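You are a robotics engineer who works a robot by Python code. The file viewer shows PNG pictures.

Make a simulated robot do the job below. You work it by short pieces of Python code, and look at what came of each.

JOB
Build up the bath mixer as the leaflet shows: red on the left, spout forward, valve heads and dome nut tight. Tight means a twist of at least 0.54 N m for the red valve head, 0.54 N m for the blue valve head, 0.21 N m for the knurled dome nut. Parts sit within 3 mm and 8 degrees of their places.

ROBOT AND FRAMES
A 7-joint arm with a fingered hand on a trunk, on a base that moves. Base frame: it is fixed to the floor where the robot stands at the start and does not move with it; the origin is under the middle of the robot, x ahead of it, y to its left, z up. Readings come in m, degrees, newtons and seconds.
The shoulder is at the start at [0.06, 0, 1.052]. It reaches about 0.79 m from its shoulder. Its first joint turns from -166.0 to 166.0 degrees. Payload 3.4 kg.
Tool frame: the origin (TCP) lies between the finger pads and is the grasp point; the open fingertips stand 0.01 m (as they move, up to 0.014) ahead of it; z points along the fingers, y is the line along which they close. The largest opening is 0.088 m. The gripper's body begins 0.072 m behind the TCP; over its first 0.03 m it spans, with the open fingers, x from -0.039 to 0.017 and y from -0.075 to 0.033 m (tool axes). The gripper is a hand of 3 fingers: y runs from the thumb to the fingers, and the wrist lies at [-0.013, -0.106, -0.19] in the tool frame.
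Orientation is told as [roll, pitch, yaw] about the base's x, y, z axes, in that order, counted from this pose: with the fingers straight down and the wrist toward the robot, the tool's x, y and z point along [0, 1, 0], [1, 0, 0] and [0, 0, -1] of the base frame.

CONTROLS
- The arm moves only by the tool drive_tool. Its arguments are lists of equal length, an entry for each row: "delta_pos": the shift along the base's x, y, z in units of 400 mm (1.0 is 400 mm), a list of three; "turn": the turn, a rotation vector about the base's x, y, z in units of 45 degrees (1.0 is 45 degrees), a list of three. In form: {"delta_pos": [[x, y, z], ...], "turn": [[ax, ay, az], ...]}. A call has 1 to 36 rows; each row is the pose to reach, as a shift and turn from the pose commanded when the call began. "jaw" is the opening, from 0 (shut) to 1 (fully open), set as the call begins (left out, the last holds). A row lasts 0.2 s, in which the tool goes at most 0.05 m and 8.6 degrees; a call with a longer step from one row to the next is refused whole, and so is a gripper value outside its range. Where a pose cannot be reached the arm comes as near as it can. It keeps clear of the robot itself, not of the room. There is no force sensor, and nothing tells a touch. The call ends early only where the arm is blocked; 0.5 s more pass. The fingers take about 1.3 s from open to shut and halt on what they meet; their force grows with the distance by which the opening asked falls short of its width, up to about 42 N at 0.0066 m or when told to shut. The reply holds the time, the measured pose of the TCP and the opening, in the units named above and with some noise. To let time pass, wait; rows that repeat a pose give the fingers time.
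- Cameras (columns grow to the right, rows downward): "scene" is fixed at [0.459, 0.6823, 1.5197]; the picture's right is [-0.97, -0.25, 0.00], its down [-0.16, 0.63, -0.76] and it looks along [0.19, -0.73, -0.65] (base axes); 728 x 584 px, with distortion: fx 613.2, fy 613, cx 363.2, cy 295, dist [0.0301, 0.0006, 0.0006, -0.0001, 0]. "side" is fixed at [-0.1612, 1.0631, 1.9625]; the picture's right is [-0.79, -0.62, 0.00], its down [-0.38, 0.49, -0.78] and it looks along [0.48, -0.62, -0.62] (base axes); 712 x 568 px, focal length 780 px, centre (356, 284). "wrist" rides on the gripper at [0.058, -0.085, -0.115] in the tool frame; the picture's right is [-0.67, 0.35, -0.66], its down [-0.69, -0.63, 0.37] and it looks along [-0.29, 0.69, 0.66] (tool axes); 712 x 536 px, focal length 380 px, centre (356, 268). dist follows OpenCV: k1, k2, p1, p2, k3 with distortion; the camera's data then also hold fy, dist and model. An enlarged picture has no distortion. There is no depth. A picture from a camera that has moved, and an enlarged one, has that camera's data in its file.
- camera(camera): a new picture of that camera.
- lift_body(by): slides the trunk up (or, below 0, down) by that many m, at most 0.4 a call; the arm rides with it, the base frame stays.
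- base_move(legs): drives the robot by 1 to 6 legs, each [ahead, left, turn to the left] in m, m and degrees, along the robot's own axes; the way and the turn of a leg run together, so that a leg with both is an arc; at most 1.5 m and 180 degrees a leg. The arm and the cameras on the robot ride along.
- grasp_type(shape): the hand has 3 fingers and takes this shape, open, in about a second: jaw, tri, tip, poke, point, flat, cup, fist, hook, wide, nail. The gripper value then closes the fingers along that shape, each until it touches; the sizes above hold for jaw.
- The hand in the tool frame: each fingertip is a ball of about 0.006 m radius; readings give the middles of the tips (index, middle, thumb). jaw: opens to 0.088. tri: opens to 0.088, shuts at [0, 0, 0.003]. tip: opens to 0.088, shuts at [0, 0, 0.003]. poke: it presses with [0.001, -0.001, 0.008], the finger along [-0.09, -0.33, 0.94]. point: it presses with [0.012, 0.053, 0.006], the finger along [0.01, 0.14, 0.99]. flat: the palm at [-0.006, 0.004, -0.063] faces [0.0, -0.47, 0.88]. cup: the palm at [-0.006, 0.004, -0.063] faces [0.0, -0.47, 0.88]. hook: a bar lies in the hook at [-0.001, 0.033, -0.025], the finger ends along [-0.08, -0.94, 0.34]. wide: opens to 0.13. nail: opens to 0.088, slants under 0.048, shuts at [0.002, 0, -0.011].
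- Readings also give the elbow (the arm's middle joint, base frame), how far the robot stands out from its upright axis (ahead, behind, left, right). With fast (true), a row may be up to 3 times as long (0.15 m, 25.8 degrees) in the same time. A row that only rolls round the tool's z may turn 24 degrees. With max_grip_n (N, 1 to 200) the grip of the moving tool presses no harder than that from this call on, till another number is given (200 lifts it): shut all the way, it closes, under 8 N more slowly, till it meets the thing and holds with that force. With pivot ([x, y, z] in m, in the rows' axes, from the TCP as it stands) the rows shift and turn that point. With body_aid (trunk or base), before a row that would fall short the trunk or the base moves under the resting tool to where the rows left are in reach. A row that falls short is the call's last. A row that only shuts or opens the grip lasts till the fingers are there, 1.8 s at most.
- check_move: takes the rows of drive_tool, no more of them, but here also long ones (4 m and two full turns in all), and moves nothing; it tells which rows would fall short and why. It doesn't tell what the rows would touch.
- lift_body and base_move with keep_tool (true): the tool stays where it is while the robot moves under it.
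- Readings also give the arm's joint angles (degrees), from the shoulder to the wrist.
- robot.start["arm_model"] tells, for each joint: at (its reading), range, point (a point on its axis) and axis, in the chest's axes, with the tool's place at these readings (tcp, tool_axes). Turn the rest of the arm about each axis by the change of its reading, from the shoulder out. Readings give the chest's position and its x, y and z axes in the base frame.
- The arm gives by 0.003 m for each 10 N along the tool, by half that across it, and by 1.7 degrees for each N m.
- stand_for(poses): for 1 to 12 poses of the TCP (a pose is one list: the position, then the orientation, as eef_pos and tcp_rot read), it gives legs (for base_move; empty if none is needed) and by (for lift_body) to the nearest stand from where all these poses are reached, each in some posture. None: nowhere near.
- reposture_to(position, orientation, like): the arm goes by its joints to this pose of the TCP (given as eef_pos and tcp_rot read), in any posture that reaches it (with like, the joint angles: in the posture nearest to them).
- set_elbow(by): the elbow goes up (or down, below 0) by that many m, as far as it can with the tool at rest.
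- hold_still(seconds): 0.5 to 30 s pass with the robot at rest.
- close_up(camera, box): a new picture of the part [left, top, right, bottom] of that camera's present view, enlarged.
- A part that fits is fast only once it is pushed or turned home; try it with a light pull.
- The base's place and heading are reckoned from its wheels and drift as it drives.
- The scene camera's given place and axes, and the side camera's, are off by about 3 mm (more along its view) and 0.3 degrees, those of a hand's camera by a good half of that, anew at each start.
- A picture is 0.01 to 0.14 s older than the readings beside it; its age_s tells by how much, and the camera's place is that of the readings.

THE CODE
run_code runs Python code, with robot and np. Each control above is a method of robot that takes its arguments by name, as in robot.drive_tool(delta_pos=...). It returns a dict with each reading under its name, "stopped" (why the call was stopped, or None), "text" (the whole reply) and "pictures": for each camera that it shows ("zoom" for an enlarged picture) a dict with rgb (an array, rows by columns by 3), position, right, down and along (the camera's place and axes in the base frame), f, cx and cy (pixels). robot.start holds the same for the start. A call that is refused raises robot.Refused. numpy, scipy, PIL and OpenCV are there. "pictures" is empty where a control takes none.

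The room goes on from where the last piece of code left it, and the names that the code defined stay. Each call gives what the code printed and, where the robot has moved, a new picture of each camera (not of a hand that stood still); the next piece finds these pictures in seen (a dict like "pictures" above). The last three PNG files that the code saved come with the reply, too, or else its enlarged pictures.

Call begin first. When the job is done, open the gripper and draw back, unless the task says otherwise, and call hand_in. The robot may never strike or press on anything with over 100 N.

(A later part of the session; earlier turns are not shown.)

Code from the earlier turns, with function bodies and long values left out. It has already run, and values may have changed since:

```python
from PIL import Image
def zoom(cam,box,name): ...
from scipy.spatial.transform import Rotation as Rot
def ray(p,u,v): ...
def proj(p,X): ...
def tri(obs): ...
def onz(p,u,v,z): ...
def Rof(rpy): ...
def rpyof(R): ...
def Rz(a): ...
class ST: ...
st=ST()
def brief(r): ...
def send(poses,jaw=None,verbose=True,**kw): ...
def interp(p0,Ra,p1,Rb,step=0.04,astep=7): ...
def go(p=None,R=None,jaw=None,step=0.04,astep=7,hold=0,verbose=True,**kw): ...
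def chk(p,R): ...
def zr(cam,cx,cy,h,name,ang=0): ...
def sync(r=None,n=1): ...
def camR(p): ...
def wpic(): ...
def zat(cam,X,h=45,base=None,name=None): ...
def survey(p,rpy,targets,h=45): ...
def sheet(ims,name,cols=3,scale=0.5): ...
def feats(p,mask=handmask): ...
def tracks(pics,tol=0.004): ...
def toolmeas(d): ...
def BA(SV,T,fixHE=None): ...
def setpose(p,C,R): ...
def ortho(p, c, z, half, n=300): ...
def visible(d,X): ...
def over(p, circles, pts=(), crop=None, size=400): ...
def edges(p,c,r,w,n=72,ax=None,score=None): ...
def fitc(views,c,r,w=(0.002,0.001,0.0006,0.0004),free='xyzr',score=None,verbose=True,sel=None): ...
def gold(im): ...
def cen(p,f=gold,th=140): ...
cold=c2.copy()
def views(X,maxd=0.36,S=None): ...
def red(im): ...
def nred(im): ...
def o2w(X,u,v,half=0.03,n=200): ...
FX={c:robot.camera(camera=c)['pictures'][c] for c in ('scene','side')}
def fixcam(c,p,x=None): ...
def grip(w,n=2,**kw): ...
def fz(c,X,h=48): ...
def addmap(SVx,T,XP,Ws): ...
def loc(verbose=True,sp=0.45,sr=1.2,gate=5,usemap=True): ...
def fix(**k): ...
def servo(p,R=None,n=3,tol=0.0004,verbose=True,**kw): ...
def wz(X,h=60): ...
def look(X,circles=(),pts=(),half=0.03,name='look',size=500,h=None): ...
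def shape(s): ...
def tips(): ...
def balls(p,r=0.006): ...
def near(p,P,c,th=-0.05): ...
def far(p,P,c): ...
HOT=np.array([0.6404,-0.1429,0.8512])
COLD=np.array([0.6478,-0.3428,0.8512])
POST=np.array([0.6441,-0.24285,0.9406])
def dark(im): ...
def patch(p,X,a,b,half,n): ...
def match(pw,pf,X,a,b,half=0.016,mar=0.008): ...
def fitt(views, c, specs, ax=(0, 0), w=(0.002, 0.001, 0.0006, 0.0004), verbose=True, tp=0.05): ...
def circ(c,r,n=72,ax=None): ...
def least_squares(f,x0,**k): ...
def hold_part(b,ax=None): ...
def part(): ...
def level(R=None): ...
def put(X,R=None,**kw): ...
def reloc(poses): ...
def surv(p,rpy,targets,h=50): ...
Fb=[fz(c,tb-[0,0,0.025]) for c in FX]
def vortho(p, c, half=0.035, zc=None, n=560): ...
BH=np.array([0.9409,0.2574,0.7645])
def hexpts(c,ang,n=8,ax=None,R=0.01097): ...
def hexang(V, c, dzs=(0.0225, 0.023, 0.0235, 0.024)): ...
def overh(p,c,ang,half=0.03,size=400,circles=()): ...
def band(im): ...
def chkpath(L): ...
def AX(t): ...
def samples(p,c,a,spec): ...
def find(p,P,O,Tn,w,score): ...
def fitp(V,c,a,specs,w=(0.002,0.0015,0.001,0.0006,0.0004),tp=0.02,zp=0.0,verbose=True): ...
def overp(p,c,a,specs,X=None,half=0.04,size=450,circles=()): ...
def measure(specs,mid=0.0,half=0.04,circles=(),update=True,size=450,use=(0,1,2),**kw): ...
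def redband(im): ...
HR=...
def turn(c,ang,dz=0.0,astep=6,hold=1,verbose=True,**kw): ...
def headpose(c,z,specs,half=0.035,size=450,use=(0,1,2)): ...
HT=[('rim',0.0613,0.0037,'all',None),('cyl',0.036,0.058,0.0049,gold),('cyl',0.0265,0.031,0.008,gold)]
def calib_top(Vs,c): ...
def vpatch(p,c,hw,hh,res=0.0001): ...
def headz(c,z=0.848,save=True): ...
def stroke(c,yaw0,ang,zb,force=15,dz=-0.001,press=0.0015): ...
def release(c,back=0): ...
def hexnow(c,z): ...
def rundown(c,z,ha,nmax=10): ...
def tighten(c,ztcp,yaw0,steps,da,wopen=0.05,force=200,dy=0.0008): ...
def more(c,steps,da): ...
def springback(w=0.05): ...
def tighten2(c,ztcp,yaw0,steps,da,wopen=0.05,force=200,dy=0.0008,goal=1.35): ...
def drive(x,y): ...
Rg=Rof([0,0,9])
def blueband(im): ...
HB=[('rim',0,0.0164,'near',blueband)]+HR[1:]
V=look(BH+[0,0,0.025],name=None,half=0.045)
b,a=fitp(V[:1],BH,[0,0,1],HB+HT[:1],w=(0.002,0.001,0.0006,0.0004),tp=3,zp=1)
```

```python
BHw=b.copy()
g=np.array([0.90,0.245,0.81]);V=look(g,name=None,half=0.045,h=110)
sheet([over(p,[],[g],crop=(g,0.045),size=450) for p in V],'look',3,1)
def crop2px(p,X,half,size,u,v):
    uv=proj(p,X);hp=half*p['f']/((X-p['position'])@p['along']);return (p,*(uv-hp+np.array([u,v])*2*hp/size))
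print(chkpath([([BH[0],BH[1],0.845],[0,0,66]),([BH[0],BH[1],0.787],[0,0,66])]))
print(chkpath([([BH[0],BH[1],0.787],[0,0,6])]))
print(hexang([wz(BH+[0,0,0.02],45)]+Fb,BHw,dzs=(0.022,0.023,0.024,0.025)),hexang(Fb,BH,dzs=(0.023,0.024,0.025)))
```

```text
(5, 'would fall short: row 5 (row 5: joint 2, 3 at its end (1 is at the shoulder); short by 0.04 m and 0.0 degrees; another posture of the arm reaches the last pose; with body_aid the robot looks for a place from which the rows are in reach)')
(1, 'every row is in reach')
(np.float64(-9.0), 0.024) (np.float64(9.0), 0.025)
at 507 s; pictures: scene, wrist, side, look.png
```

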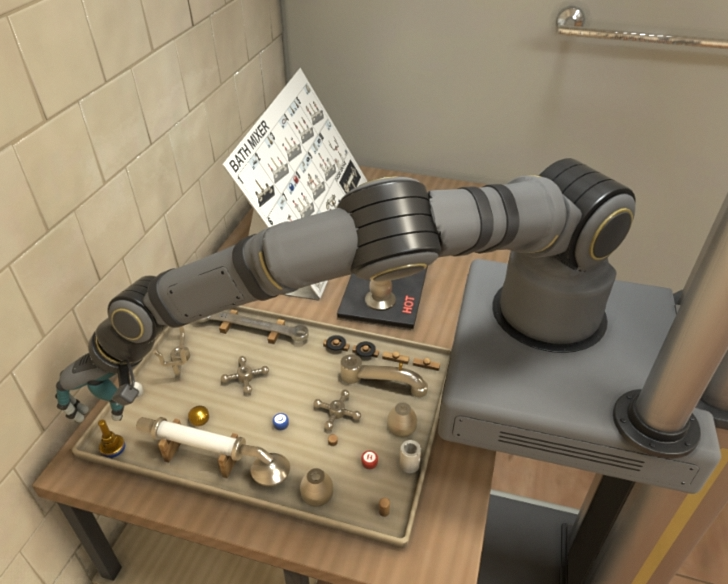

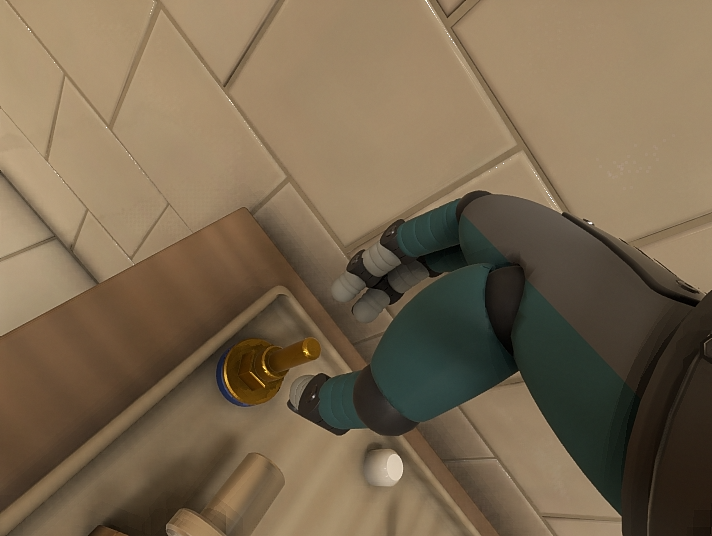

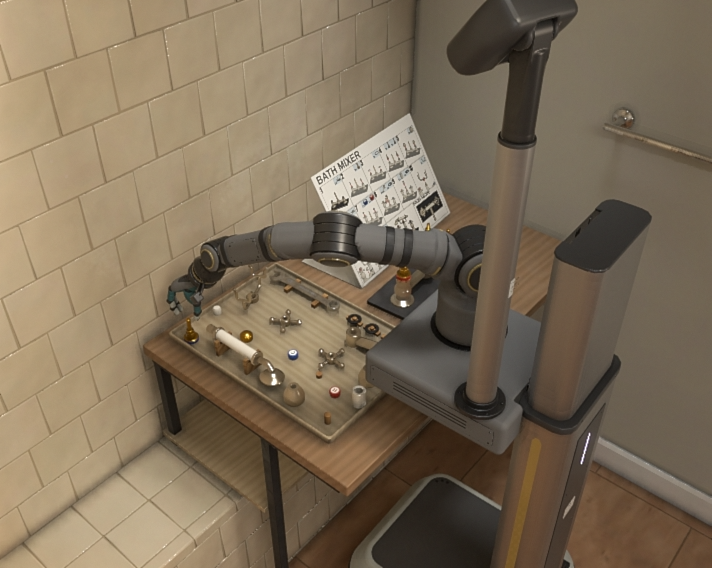

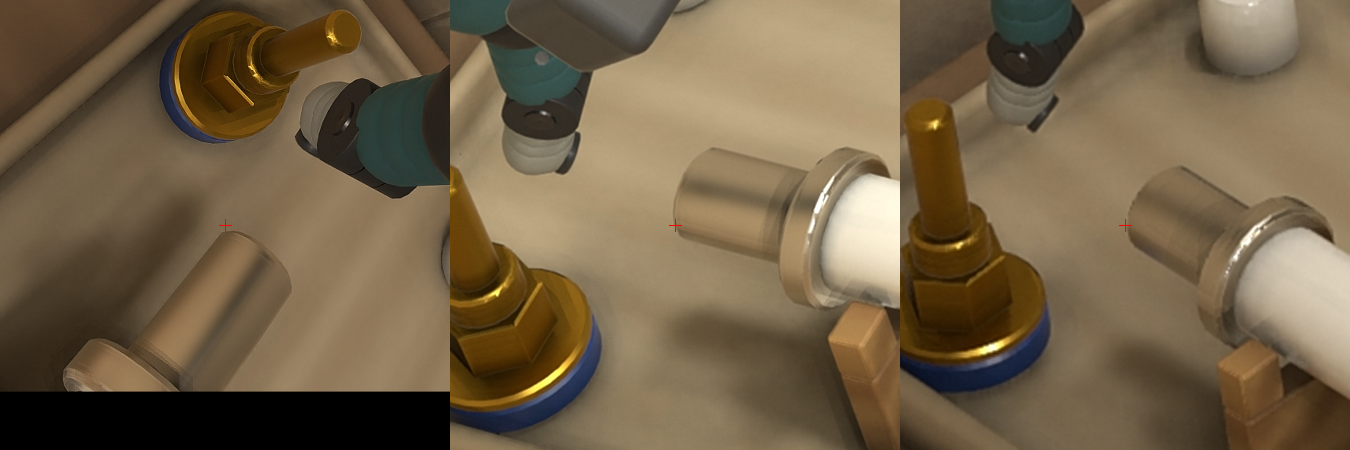

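```python
tail,e=tri([crop2px(V[0],g,0.045,450,257,264),crop2px(V[1],g,0.045,450,250,193),crop2px(V[2],g,0.045,450,258,198)]);print(tail,e)
go([0.86,0.18,0.98],[0,0,30],verbose=False)
r=robot.reposture_to(position=[0.86,0.18,0.98],orientation=[0,0,50],like=[-10,40,-10,90,40,35,-70]);print(brief(r),r['elbow']);sync(r);fix()
print(chkpath([([BH[0],BH[1],0.86],[0,0,67]),([BH[0],BH[1],0.787],[0,0,67])]))
Image.fromarray(np.zeros((8,8,3),np.uint8)).save('look.png')
```

```text
[0.8992 0.236  0.811 ] [0.0011, 0.0011, 0.0005]
t=512.8 pos=[0.8594 0.18   0.9814] rot=[-0.1 -0.1 49.9] open=0.0361 stop=None q=[-9.9, 30.7, -1.3, 95.0, 47.0, 33.6, -76.2] [0.5336, 0.0501, 1.321]
loc n 3 corr [0. 0. 0.] p [859.6 177.4 980.1] rpy [-0.1  -0.12 49.81] err [ 0.2 -2.6 -1.3]
(3, 'every row is in reach')
at 513 s; pictures: scene, wrist, side, look.png
```

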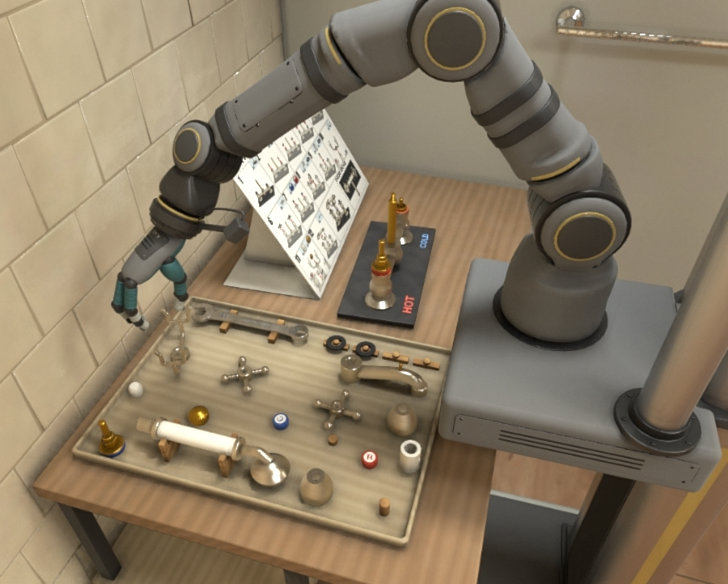

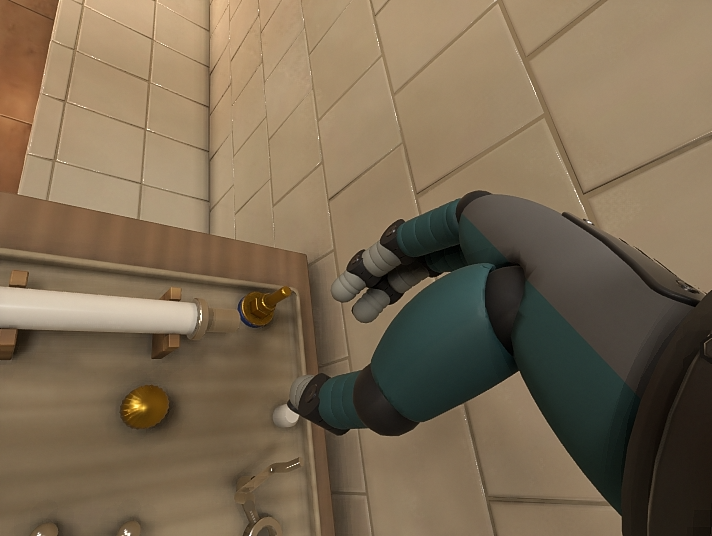

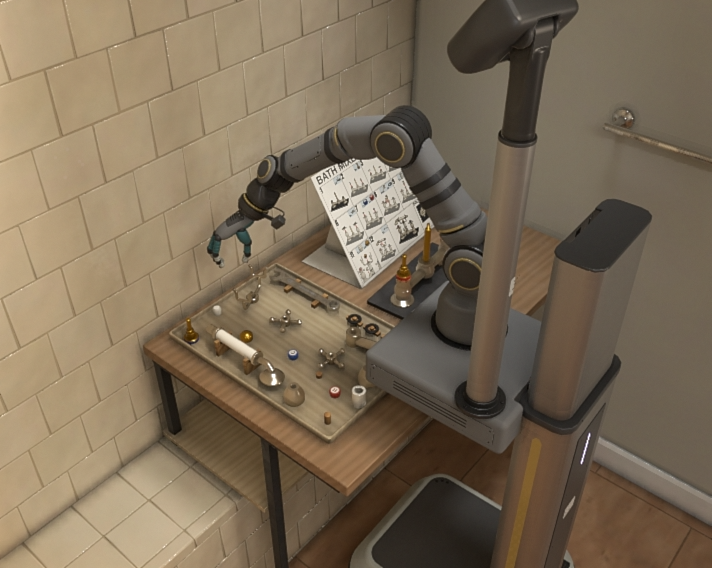

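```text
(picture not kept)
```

```python
Rg=Rof([0,0,67])
go([BH[0],BH[1],0.87],Rg,verbose=False)
servo([BH[0],BH[1],0.84],Rg,n=1)
servo([BH[0],BH[1],0.80],Rg,step=0.01,n=2)
V=look(BH+[0,0,0.025],name=None,half=0.045)
b,a=fitp(V[:1],BH+[0,0,0.0005],[0,0,1],HB,w=(0.002,0.001,0.0006,0.0004),tp=3,zp=2);print(hexang(V[:1],b,dzs=(0.0235,0.024,0.0245)),st.mR.T@(b-st.mp))
sheet([overp(p,b,a,HB,BH+[0,0,0.025],0.045,circles=balls(p)) for p in V],'look',3,1)
```

```text
servo 0 [942.6 258.4 840. ] [-0.04  0.15 67.04] open 0.0361 q [-13.7, 78.8, 0.7, 36.6, 39.5, 47.9, -76.2]
servo 1 [942.5 257.4 800.4] [ 0.    0.19 67.02] open 0.0361 q [-13.7, 87.7, 1.1, 27.6, 39.1, 47.9, -76.1]
fitp [941.24 256.88 765.01  -0.01   0.01] n 79 med 0.094
(np.float64(0.0), 0.0235) [ 0.001  -0.0008  0.0354]
at 517 s; pictures: scene, wrist, side, look.png
```

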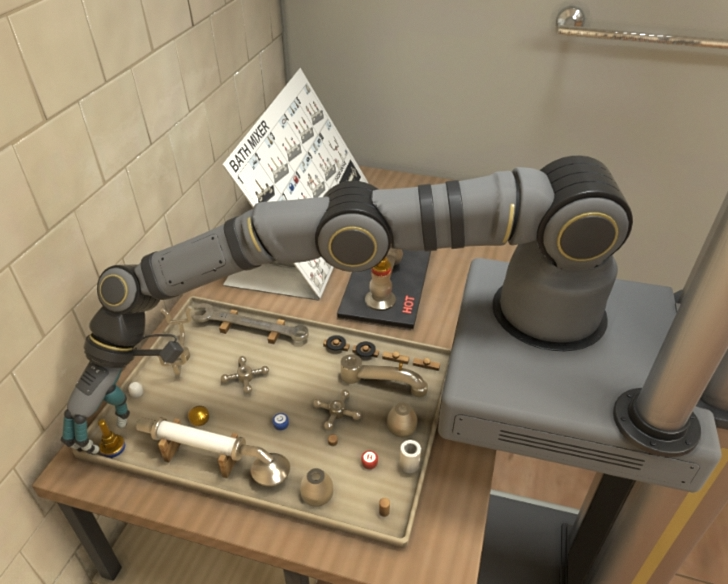

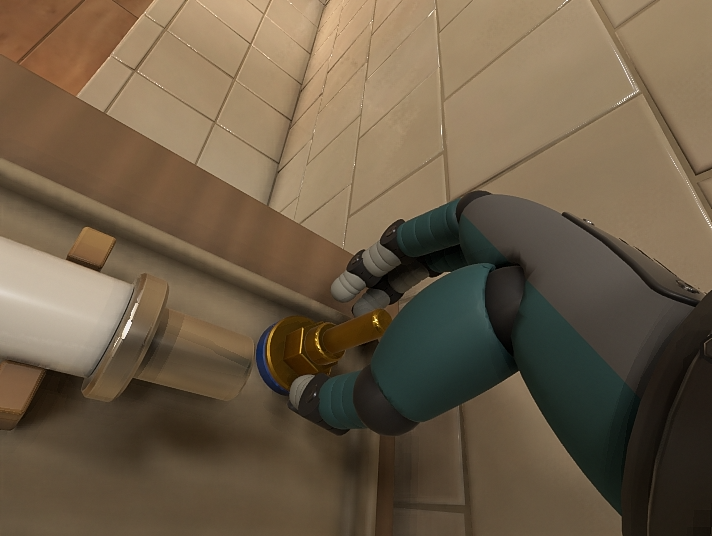

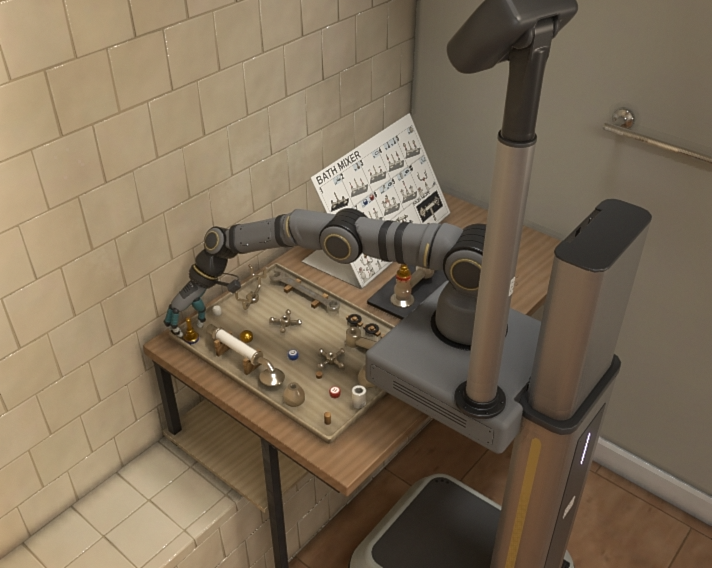

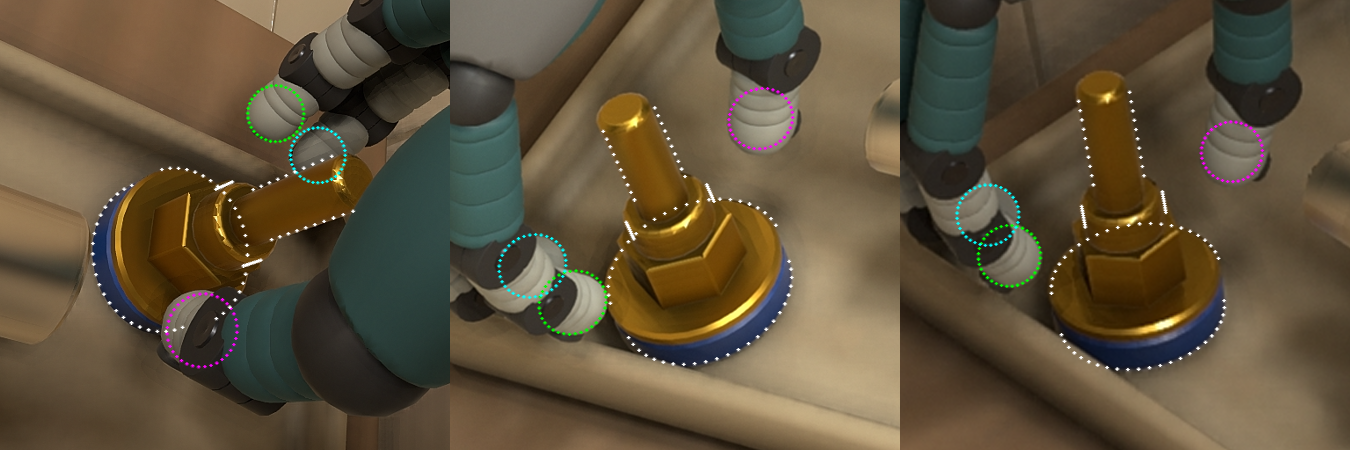

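```python
servo([0.9412,0.2569,0.788],[0,0,66],step=0.005,n=2,tol=0.0007)
r=grip(0.0,n=3,max_grip_n=15);print(r['opening'],r['fingertips']);loc()
go(st.p+[0,0,0.03],step=0.006,hold=1,verbose=False);fix();print(st.last['opening'],st.last['fingertips'])
hold_part(st.mp+[0,0,-0.023]);b,a=measure(HB,0.025,0.045,w=(0.003,0.002,0.001,0.0006,0.0004))
```

```text
servo 1 [941.2 257.4 788. ] [ 0.23 -0.09 66.17] open 0.0361 q [-13.6, 90.0, 1.3, 25.9, 39.3, 47.1, -75.8]
0.0138 [[0.0075, 0.0099, 0.0029], [-0.0072, 0.0131, 0.0031], [0.0005, -0.0135, 0.0015]]
loc n 0 corr [0. 0. 0.] p [941.4 257.  787.7] rpy [ 0.21 -0.09 66.06] err [ 0.2 -0.4 -0.3]
loc n 0 corr [0. 0. 0.] p [941.1 256.3 817.3] rpy [ 0.23 -0.1  66.03] err [-0.1 -1.  -0.7]
0.0125 [[0.0082, 0.0089, 0.0036], [-0.0084, 0.0118, 0.0028], [0.0012, -0.013, 0.002]]
fitp [941.32 256.25 796.59   0.96   1.2 ] n 203 med 0.144
at 523 s; pictures: scene, wrist, side, look.png
```

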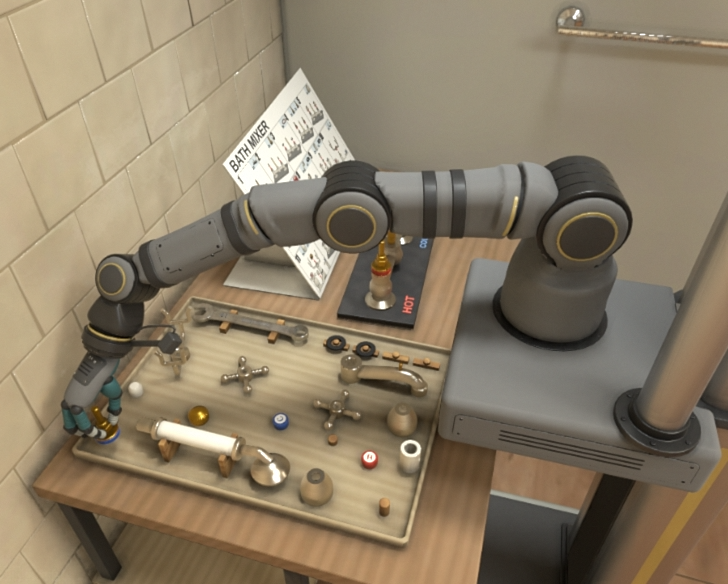

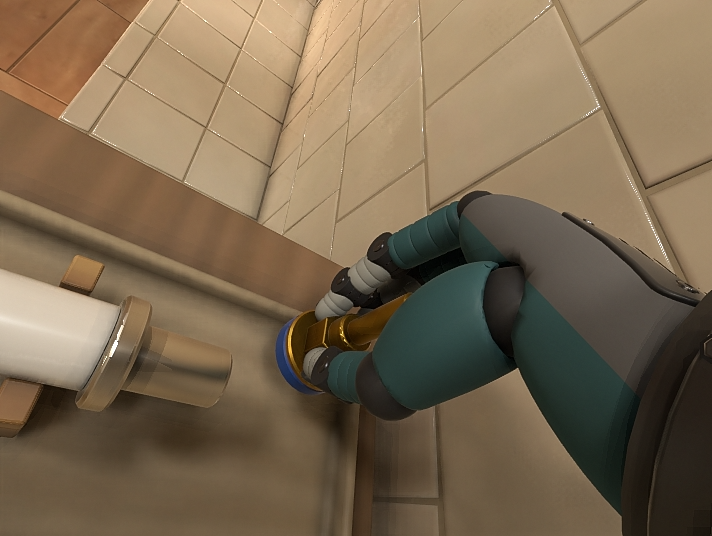

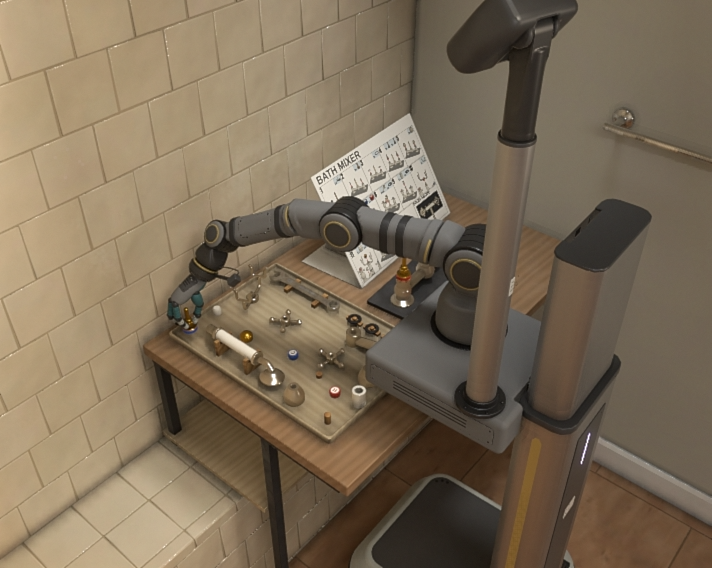

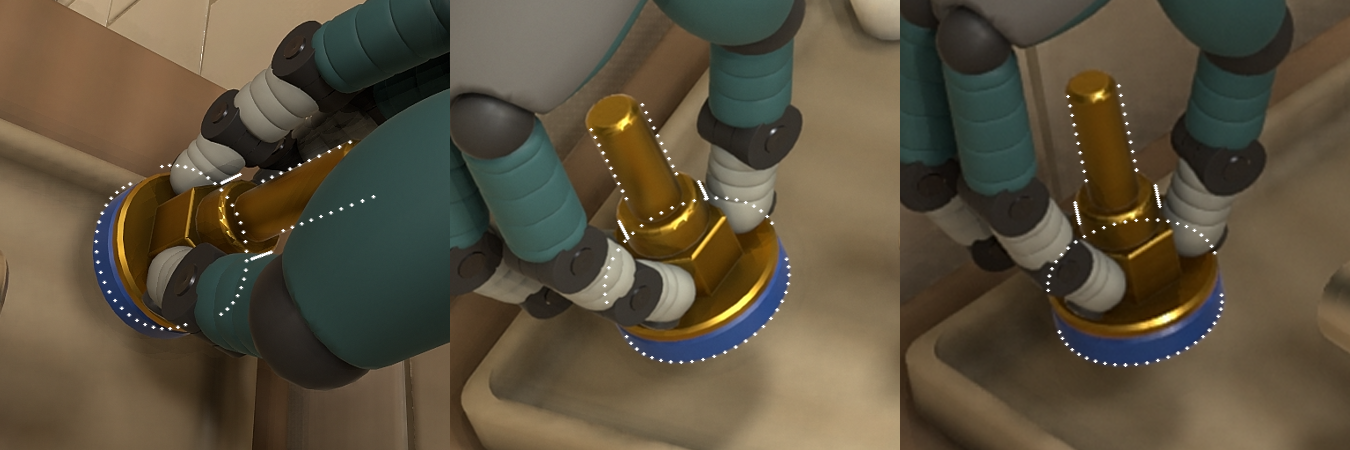

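```python
go([0.93,0.245,0.93],step=0.025,verbose=False);go([0.72,0.02,1.01],[0,0,10],step=0.03,astep=5,verbose=False)
drive(0.2,-0.12)
reloc([([0.62,-0.2,1.01],[0,0,0]),([0.62,-0.33,1.0],[0,0,0]),([0.645,-0.34,0.95],[0,0,10])])
put([COLD[0],COLD[1],0.878],level(Rof([0,0,20])),n=2,step=0.015);print(st.last['elbow'])
b,a=measure(HB,0.025,0.045,w=(0.002,0.001,0.0006,0.0004))
Hc=[COLD[0],COLD[1],0.87]
for y0,y1 in[(20,-100),(50,-70),(70,-50)]: print(y0,y1,chkpath([(Hc,[0,0,y0]),(Hc,[0,0,y1]),(Hc,[0,0,y0])]))
```

```text
t=529.4 pos=[ 0.6127 -0.1243  1.0117] rot=[-0.3 -0.1 10. ] open=0.0126 stop=None q=[-0.7, -9.5, -7.6, 140.5, 34.4, 15.9, -47.9] [0.2029, -0.1177, -0.1]
loc n 201 corr [-0.2  1.1  0.9] p [ 618.  -201.1 1010. ] rpy [0.07 0.01 0.07] err [-2.  -1.1  0. ]
loc n 284 corr [-0.6 -0.2  0.5] p [ 617.3 -331.4 1000.4] rpy [-0.07 -0.01 -0.04] err [-2.7 -1.4  0.4]
loc n 227 corr [-0.7  0.4  1.3] p [ 643.8 -340.8  949.5] rpy [-0.03  0.27  9.99] err [-1.2 -0.8 -0.5]
[[ 0.1745  0.0673  0.0454]
 [ 0.0142 -0.009  -0.088 ]
 [-0.0293 -0.0107  0.0048]]
[[-0.7675 -0.7391  0.4281]
 [-1.2949 -1.9827  0.0219]
 [-1.4349 -1.4457  0.9013]]
loc n 220 corr [-0.3 -0.1  0.4] p [ 643.8 -340.8  949.4] rpy [-0.02  0.25 10.  ] err [-1.2 -0.8 -0.6]
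servo 1 [ 646.6 -343.6  898.9] [-0.46 -1.77 20.31] open 0.0122 q [26.5, 36.0, -19.5, 108.4, 76.6, 45.7, -122.5]
[0.4215, -0.2125, 1.308]
fitp [ 647.41 -345.67  877.21   -0.92   -0.89] n 213 med 0.12
20 -100 (17, 'every row is in reach')
50 -70 (18, 'every row is in reach')
70 -50 (20, 'every row is in reach')
at 535 s; pictures: scene, wrist, side, look.png
```

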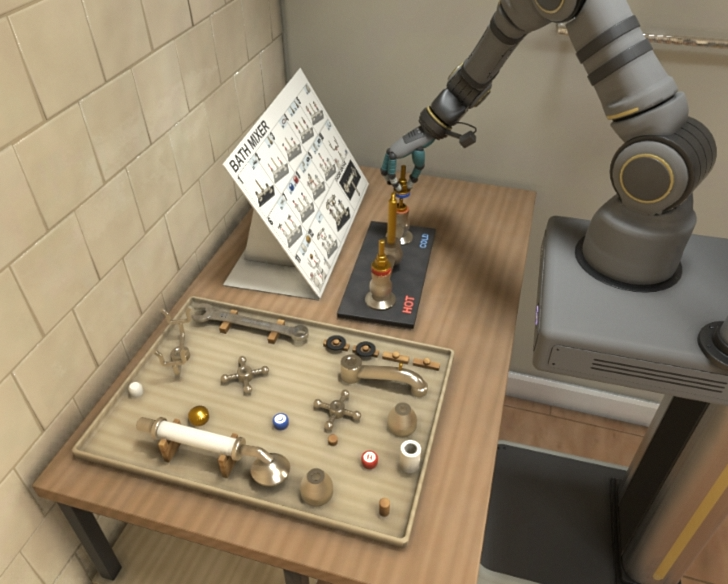

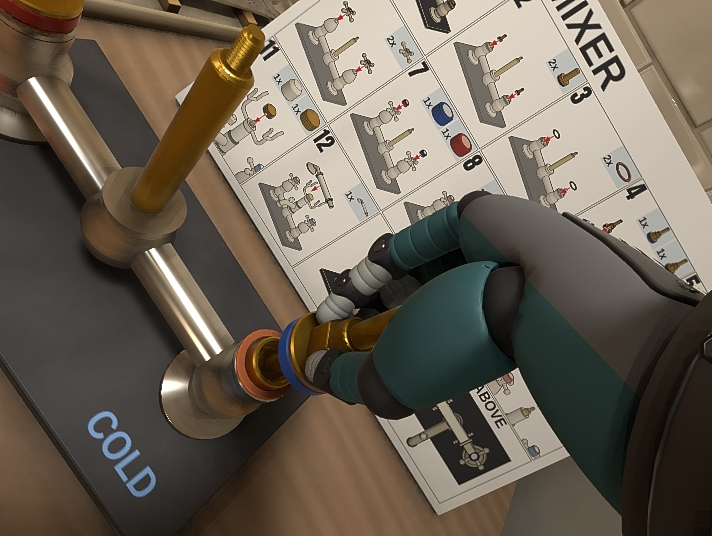

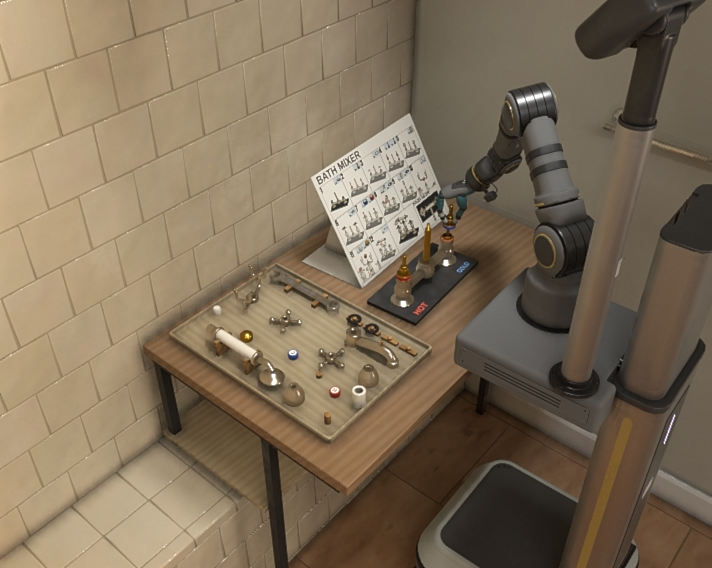

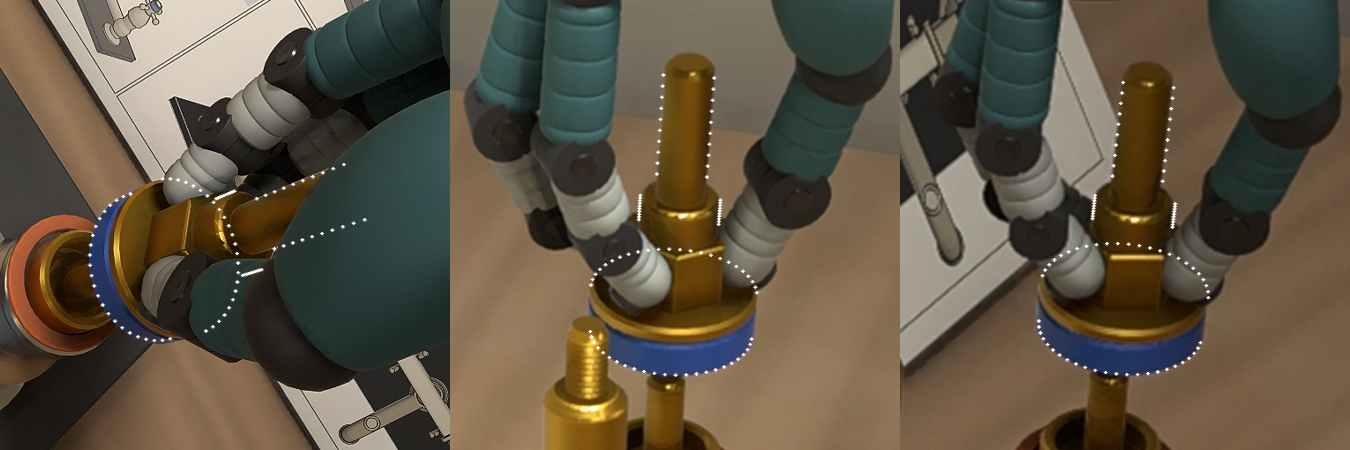

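```python
RL=level(Rz(20)@st.R)
put([COLD[0],COLD[1]-0.0008,0.871],RL,n=3,step=0.004)
put([COLD[0],COLD[1]-0.0008,0.858],RL,n=1,step=0.002)
b,a=measure(HB,0.015,0.035,size=400);i1=st.ims
put([COLD[0],COLD[1],0.8542],level(),n=3,step=0.002)
b,a=measure(HB,0.015,0.035,size=400,circles=[(cold,0.017)]);sheet(i1+st.ims,'look',3,1);print(st.last['fingertips'])
```

```text
servo 2 [ 646.2 -342.2  892.6] [-0.96 -0.73 40.62] open 0.0123 q [28.6, 42.4, -18.9, 97.8, 64.8, 57.8, -128.4]
servo 0 [ 646.1 -341.   880.4] [-1.42 -0.54 40.08] open 0.0123 q [28.9, 43.5, -18.1, 98.5, 66.2, 55.9, -130.1]
fitp [ 648.01 -343.64  857.76   -0.6     1.17] n 208 med 0.128
servo 1 [ 646.4 -340.6  876.9] [-0.01 -0.9  40.05] open 0.0123 q [29.5, 44.9, -17.9, 97.1, 66.0, 57.2, -129.2]
fitp [ 648.02 -342.51  854.22    0.23   -0.84] n 204 med 0.136
[[0.0074, 0.0078, 0.0024], [-0.0079, 0.0118, 0.0024], [0.0006, -0.0129, 0.0027]]
at 541 s; pictures: scene, wrist, side, look.png
```

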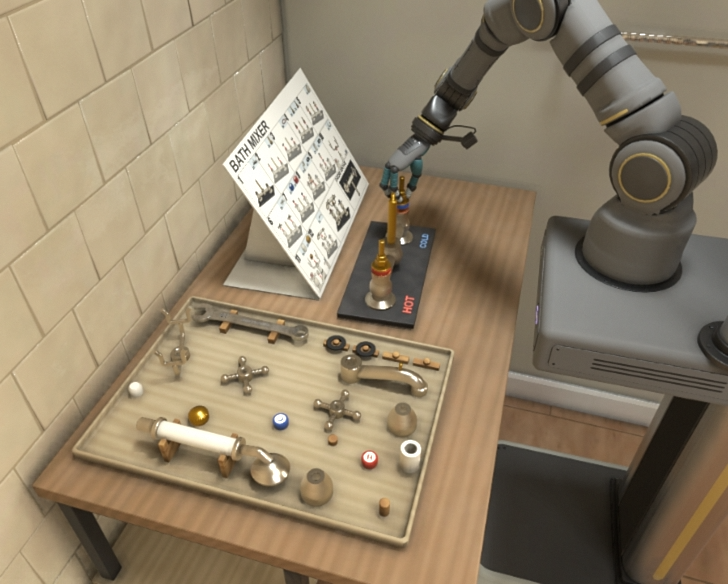

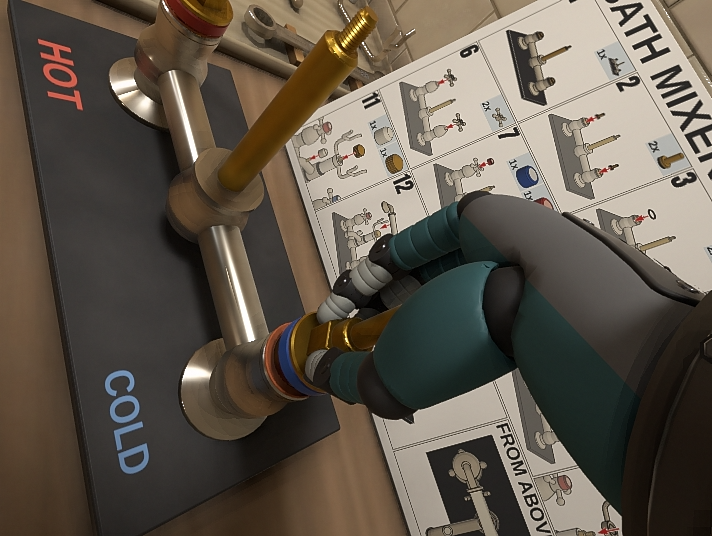

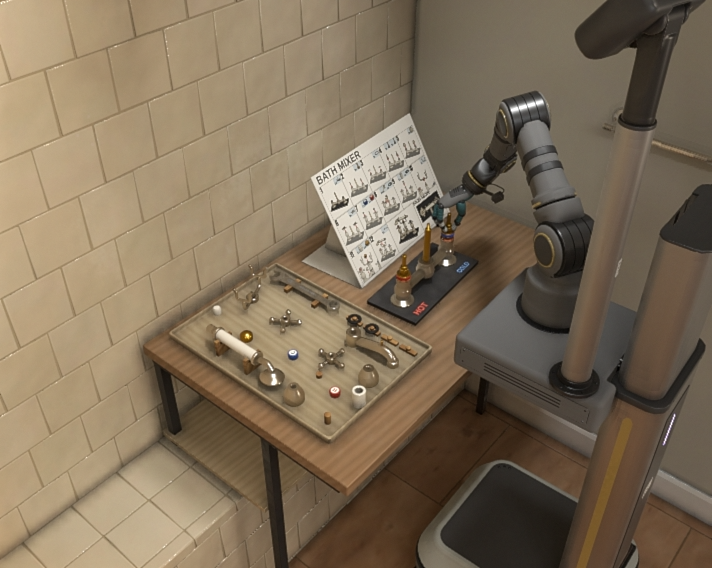

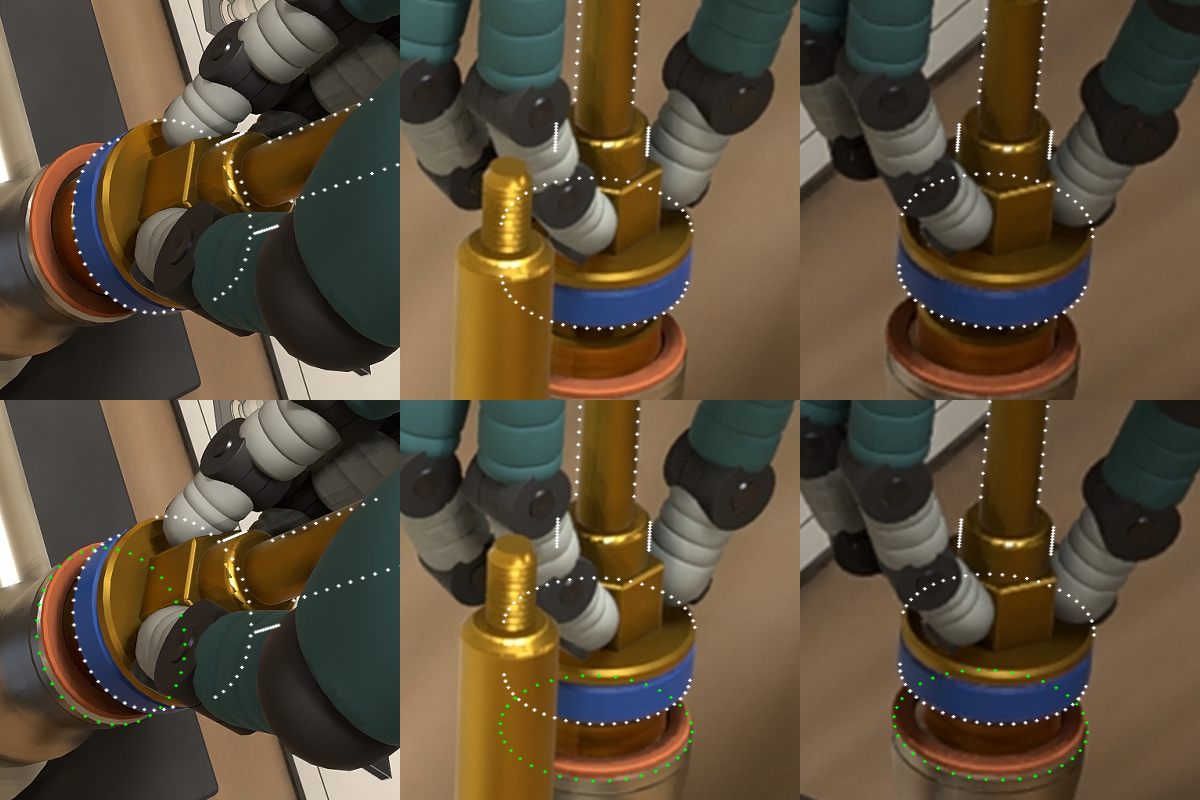

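```python
for i in range(5):
    go(st.p-[0,0,0.0015],hold=1,verbose=False);loc()
    if st.mp[2]-st.p[2]>0.0015:break
print(part())
turn(COLD,-80,-0.0003);loc();print(st.last['fingertips'],st.last['elbow'])
X=POST+[0,0,0.01];V=[fz(c,X,60) for c in FX];sheet([over(p,[],[st.W['position']],crop=(X,0.09),size=500) for p in V],'look',2,1)
```

```text
loc n 165 corr [-1.1  1.  -0.5] p [ 646.3 -340.7  875.6] rpy [-0.14 -1.15 40.08] err [-0.2 -0.1  0.3]
loc n 158 corr [ 0.   0.5 -0.8] p [ 646.1 -340.6  873.1] rpy [-0.11 -1.13 40.09] err [-0.4 -0.  -0.7]
loc n 140 corr [-0.   0.5 -0.8] p [ 646.  -340.6  873. ] rpy [-0.15 -1.15 40.06] err [-0.4  0.   0.6]
loc n 146 corr [-1.   0.1 -0.6] p [ 646.  -340.6  872.6] rpy [-0.18 -1.18 40.07] err [-0.5  0.   1.7]
(array([ 0.6477, -0.3425,  0.8499]), array([-0.0016, -0.0155,  0.9999]))
turn cmd [ 649.7 -341.1  870.6] [ -0.   -0.9 -39.9] got [ 650.1 -339.   872.4] [-0.1, -1.2, -39.8] 0.0129 [-2.8, 36.3, -32.7, 122.4, 152.8, 12.4, -130.1]
loc n 108 corr [ 0.5  0.5 -0.6] p [ 649.4 -340.1  872.1] rpy [  0.01  -1.19 -39.71] err [-0.3  1.   1.5]
[[0.0074, 0.0078, 0.0024], [-0.0079, 0.0118, 0.0024], [0.0006, -0.0129, 0.0027]] [0.4434, -0.1334, 1.3091]
at 547 s; pictures: scene, wrist, side, look.png
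```

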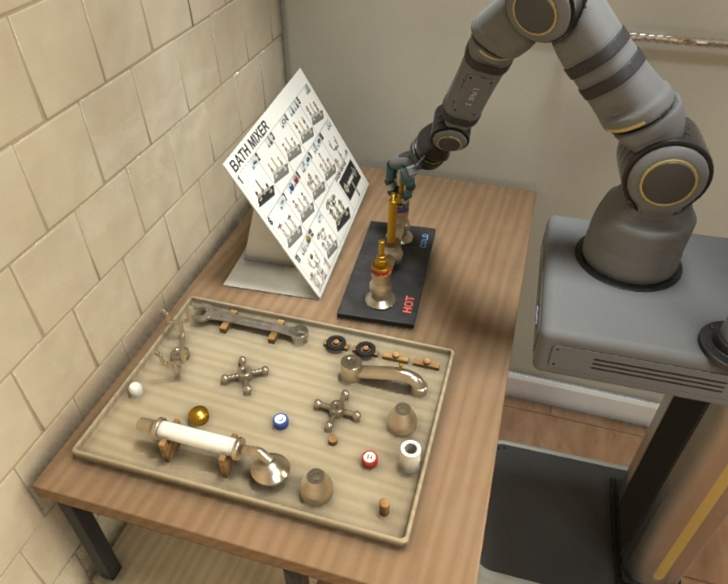

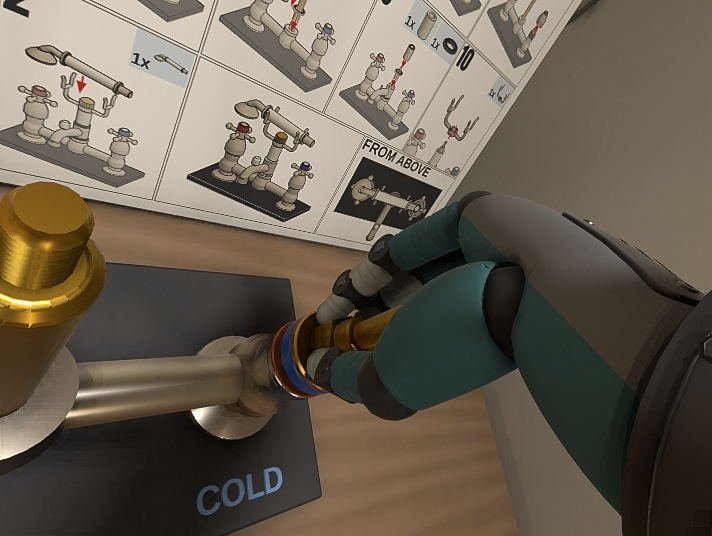

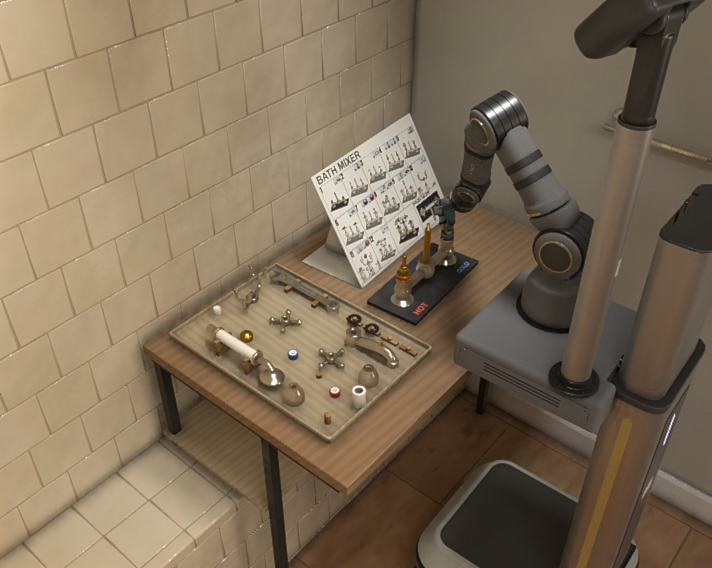

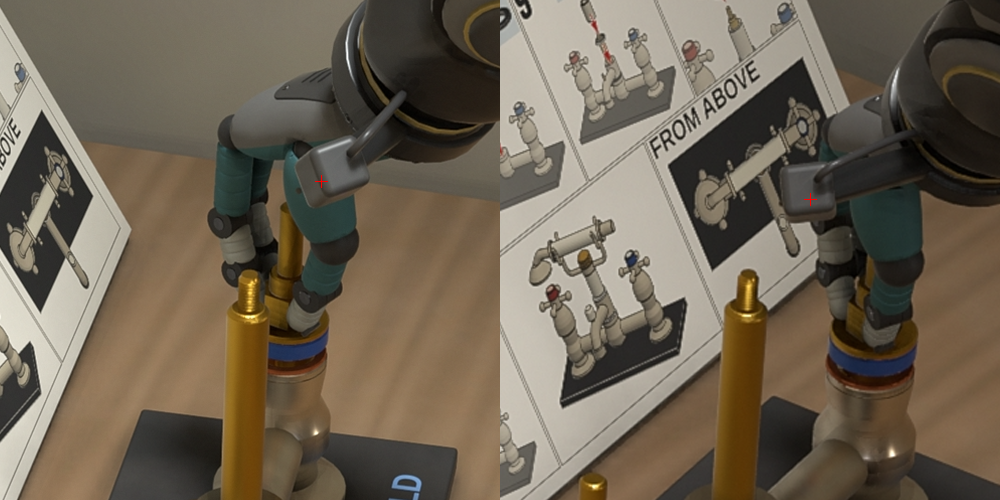

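```python
def stroke(c,yaw0,ang,zb,force=15,dz=-0.0005,press=0.0008,chunk=30):
    R=Rof([0,0,yaw0]);cur=rpyof(st.R)[2]
    turn(c,yaw0-cur,astep=8,verbose=False,hold=0)
    servo(np.array([c[0],c[1],zb+0.0228])+R@[0,0.0015,0],R,n=2,step=0.004,verbose=False)
    r=grip(0.0,n=2,max_grip_n=force);o=r['opening']
    go(st.p-[0,0,press],verbose=False);done=0
    while done<ang:
        r=turn(c,-chunk,dz*chunk/ang,verbose=False,hold=0);done+=chunk
        if r['stopped'] or abs(r['fingertips'][2][0])>0.0045: break
    print('stroke from',yaw0,'by',done,'open',o,r['opening'],'thumb',r['fingertips'][2],'q',r['joint angles']);return done
def rundown(c,z,ha,nmax=10,lo=10):
    for k in range(nmax):
        y0=(ha-lo)%60+lo
        done=stroke(c,y0,120,z,chunk=30 if z>0.8468 else 12);release(c)
        o=headz(c,z);zn=(o[0][0]+o[1][0])/2000 if min(o[0][2],o[1][2])>0.85 else max(o,key=lambda t:t[2])[0]/1000
        hn=hexnow(c,zn);print('   dz',round((zn-z)*1e3,2),'hex',ha,'->',hn)
        d=z-zn;z,ha=zn,hn
        if d<0.0002 or (done<120 and z<0.8465):break
    return z,ha
turn(COLD,-30,-0.0001);release(COLD);o=headz(COLD,0.850);zc=max(o,key=lambda t:t[2])[0]/1000;hc=hexnow(COLD,zc);print(zc,hc)
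zc,hc=rundown(COLD,zc,hc,3)
```

```text
turn cmd [ 650.3 -342.3  870.5] [ -0.   -0.9 -69.9] got [ 651.4 -339.8  870.5] [0.1, -1.2, -70.0] 0.0133 [-19.3, 44.4, -43.2, 115.9, 154.1, -8.8, -94.3]
head bottom z, dx, score [(851.2, -0.1, 0.7), (850.8, -0.1, 0.85)]
0.8508 -23.0
stroke from 37.0 by 120 open 0.0131 0.0121 thumb [-0.0004, -0.0139, 0.0021] q [-9.9, 41.5, -31.5, 111.2, 140.7, -23.3, -74.1]
head bottom z, dx, score [(850.8, -0.2, 0.7), (850.3, -0.2, 0.87)]
   dz -0.5 hex -23.0 -> -13.0
stroke from 47.0 by 120 open 0.0132 0.0111 thumb [0.0013, -0.0127, 0.001] q [-11.4, 40.2, -34.6, 115.6, 134.3, -13.9, -76.5]
head bottom z, dx, score [(850.3, -0.2, 0.67), (849.9, -0.4, 0.82)]
   dz -0.4 hex -13.0 -> -3.0
stroke from 57.0 by 120 open 0.0127 0.0132 thumb [0.0014, -0.013, 0.0017] q [-14.4, 40.8, -39.3, 118.2, 127.7, -4.7, -77.5]
head bottom z, dx, score [(849.8, -0.1, 0.67), (849.3, -0.3, 0.81)]
   dz -0.6 hex -3.0 -> -14.0
at 602 s; pictures: scene, wrist, side, look.png
```

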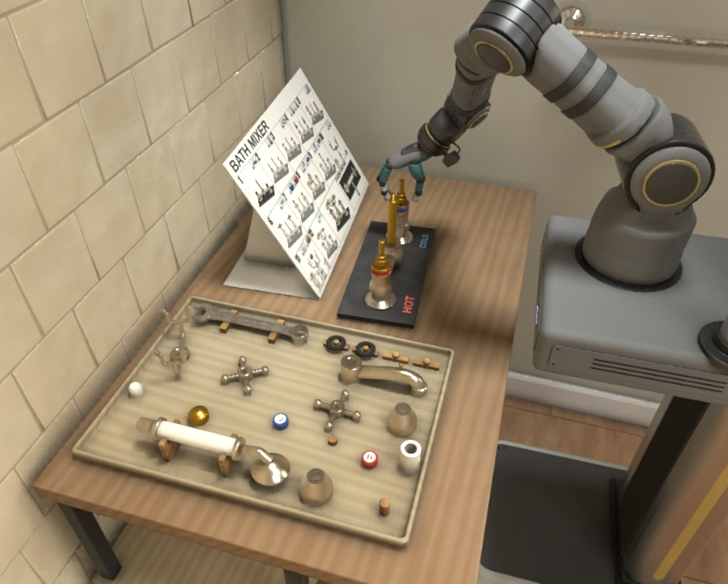

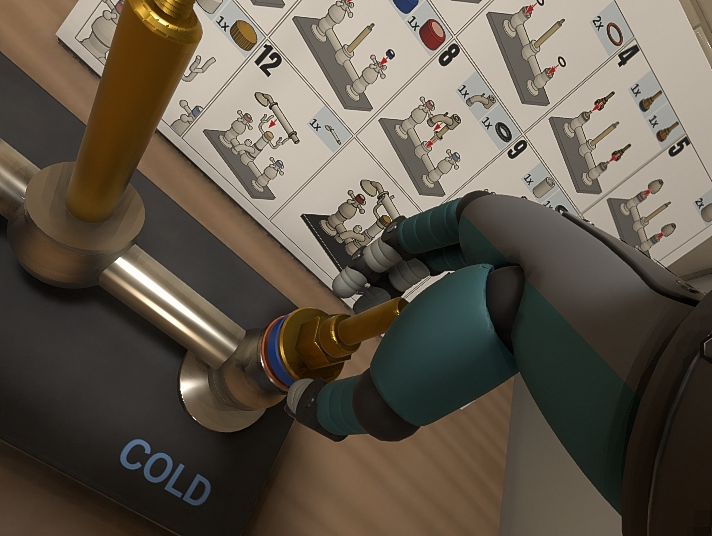

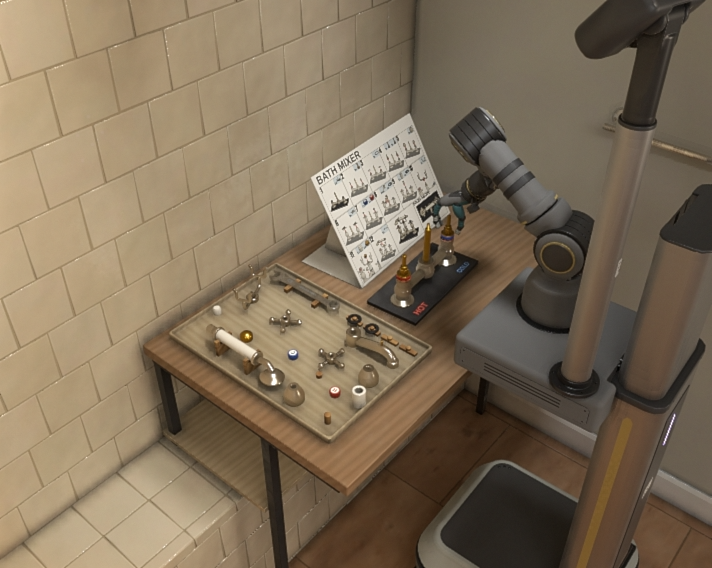

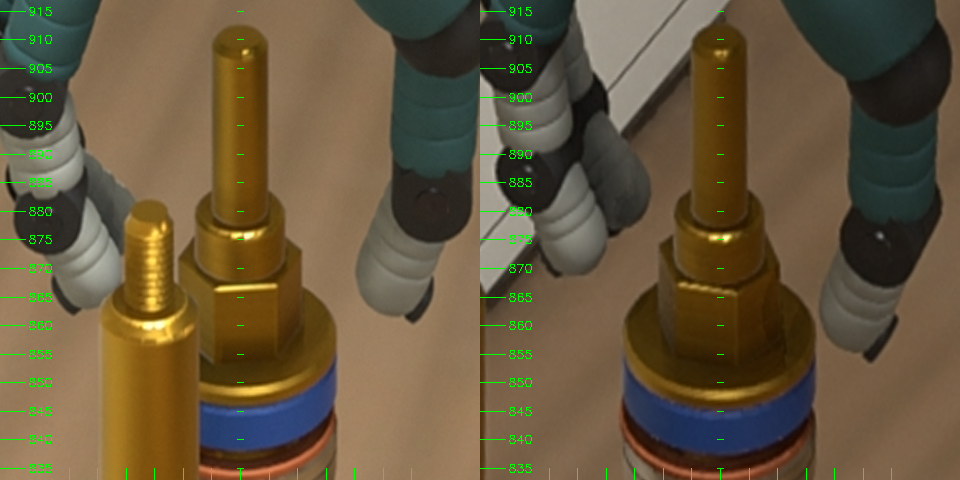

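```python
zc,hc=rundown(COLD,zc,hc,9);print(zc,hc)
```

```text
stroke from 46.0 by 120 open 0.0139 0.012 thumb [0.0008, -0.0129, 0.0018] q [-10.3, 40.1, -33.1, 114.9, 133.0, -15.6, -74.7]
head bottom z, dx, score [(849.3, 0.0, 0.69), (848.8, -0.2, 0.79)]
   dz -0.5 hex -14.0 -> -10.0
stroke from 50.0 by 120 open 0.0126 0.0121 thumb [0.0005, -0.0145, 0.0017] q [-12.5, 40.9, -36.0, 116.2, 131.3, -11.1, -75.6]
head bottom z, dx, score [(848.8, -0.1, 0.71), (848.3, -0.2, 0.84)]
   dz -0.5 hex -10.0 -> 4.0
stroke from 64.0 by 120 open 0.0136 0.011 thumb [-0.0008, -0.0149, 0.0012] q [-15.8, 42.4, -42.7, 119.0, 126.0, 2.6, -81.0]
head bottom z, dx, score [(848.3, 0.0, 0.7), (847.8, -0.1, 0.82)]
   dz -0.5 hex 4.0 -> -1.0
stroke from 59.0 by 120 open 0.0152 0.0133 thumb [0.0004, -0.0155, 0.0018] q [-14.5, 41.7, -40.6, 118.5, 126.3, -1.8, -77.8]
head bottom z, dx, score [(847.8, 0.0, 0.69), (847.4, -0.1, 0.82)]
   dz -0.4 hex -1.0 -> 12.0
stroke from 12.0 by 120 open 0.0129 0.011 thumb [-0.0006, -0.0142, 0.0016] q [0.1, 45.2, -19.2, 98.4, 146.3, -45.9, -60.6]
head bottom z, dx, score [(847.3, -0.1, 0.7), (846.8, -0.1, 0.81)]
   dz -0.6 hex 12.0 -> 7.0
stroke from 67.0 by 48 open 0.0127 0.0114 thumb [-0.0056, -0.0137, 0.0025] q [-6.2, 62.6, -59.9, 106.8, 105.9, 72.2, -122.9]
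head bottom z, dx, score [(847.3, -0.1, 0.67), (846.8, -0.4, 0.82)]
   dz 0.0 hex 7.0 -> -6.0
0.8468 -6.0
at 698 s; pictures: scene, wrist, side, look.png
```

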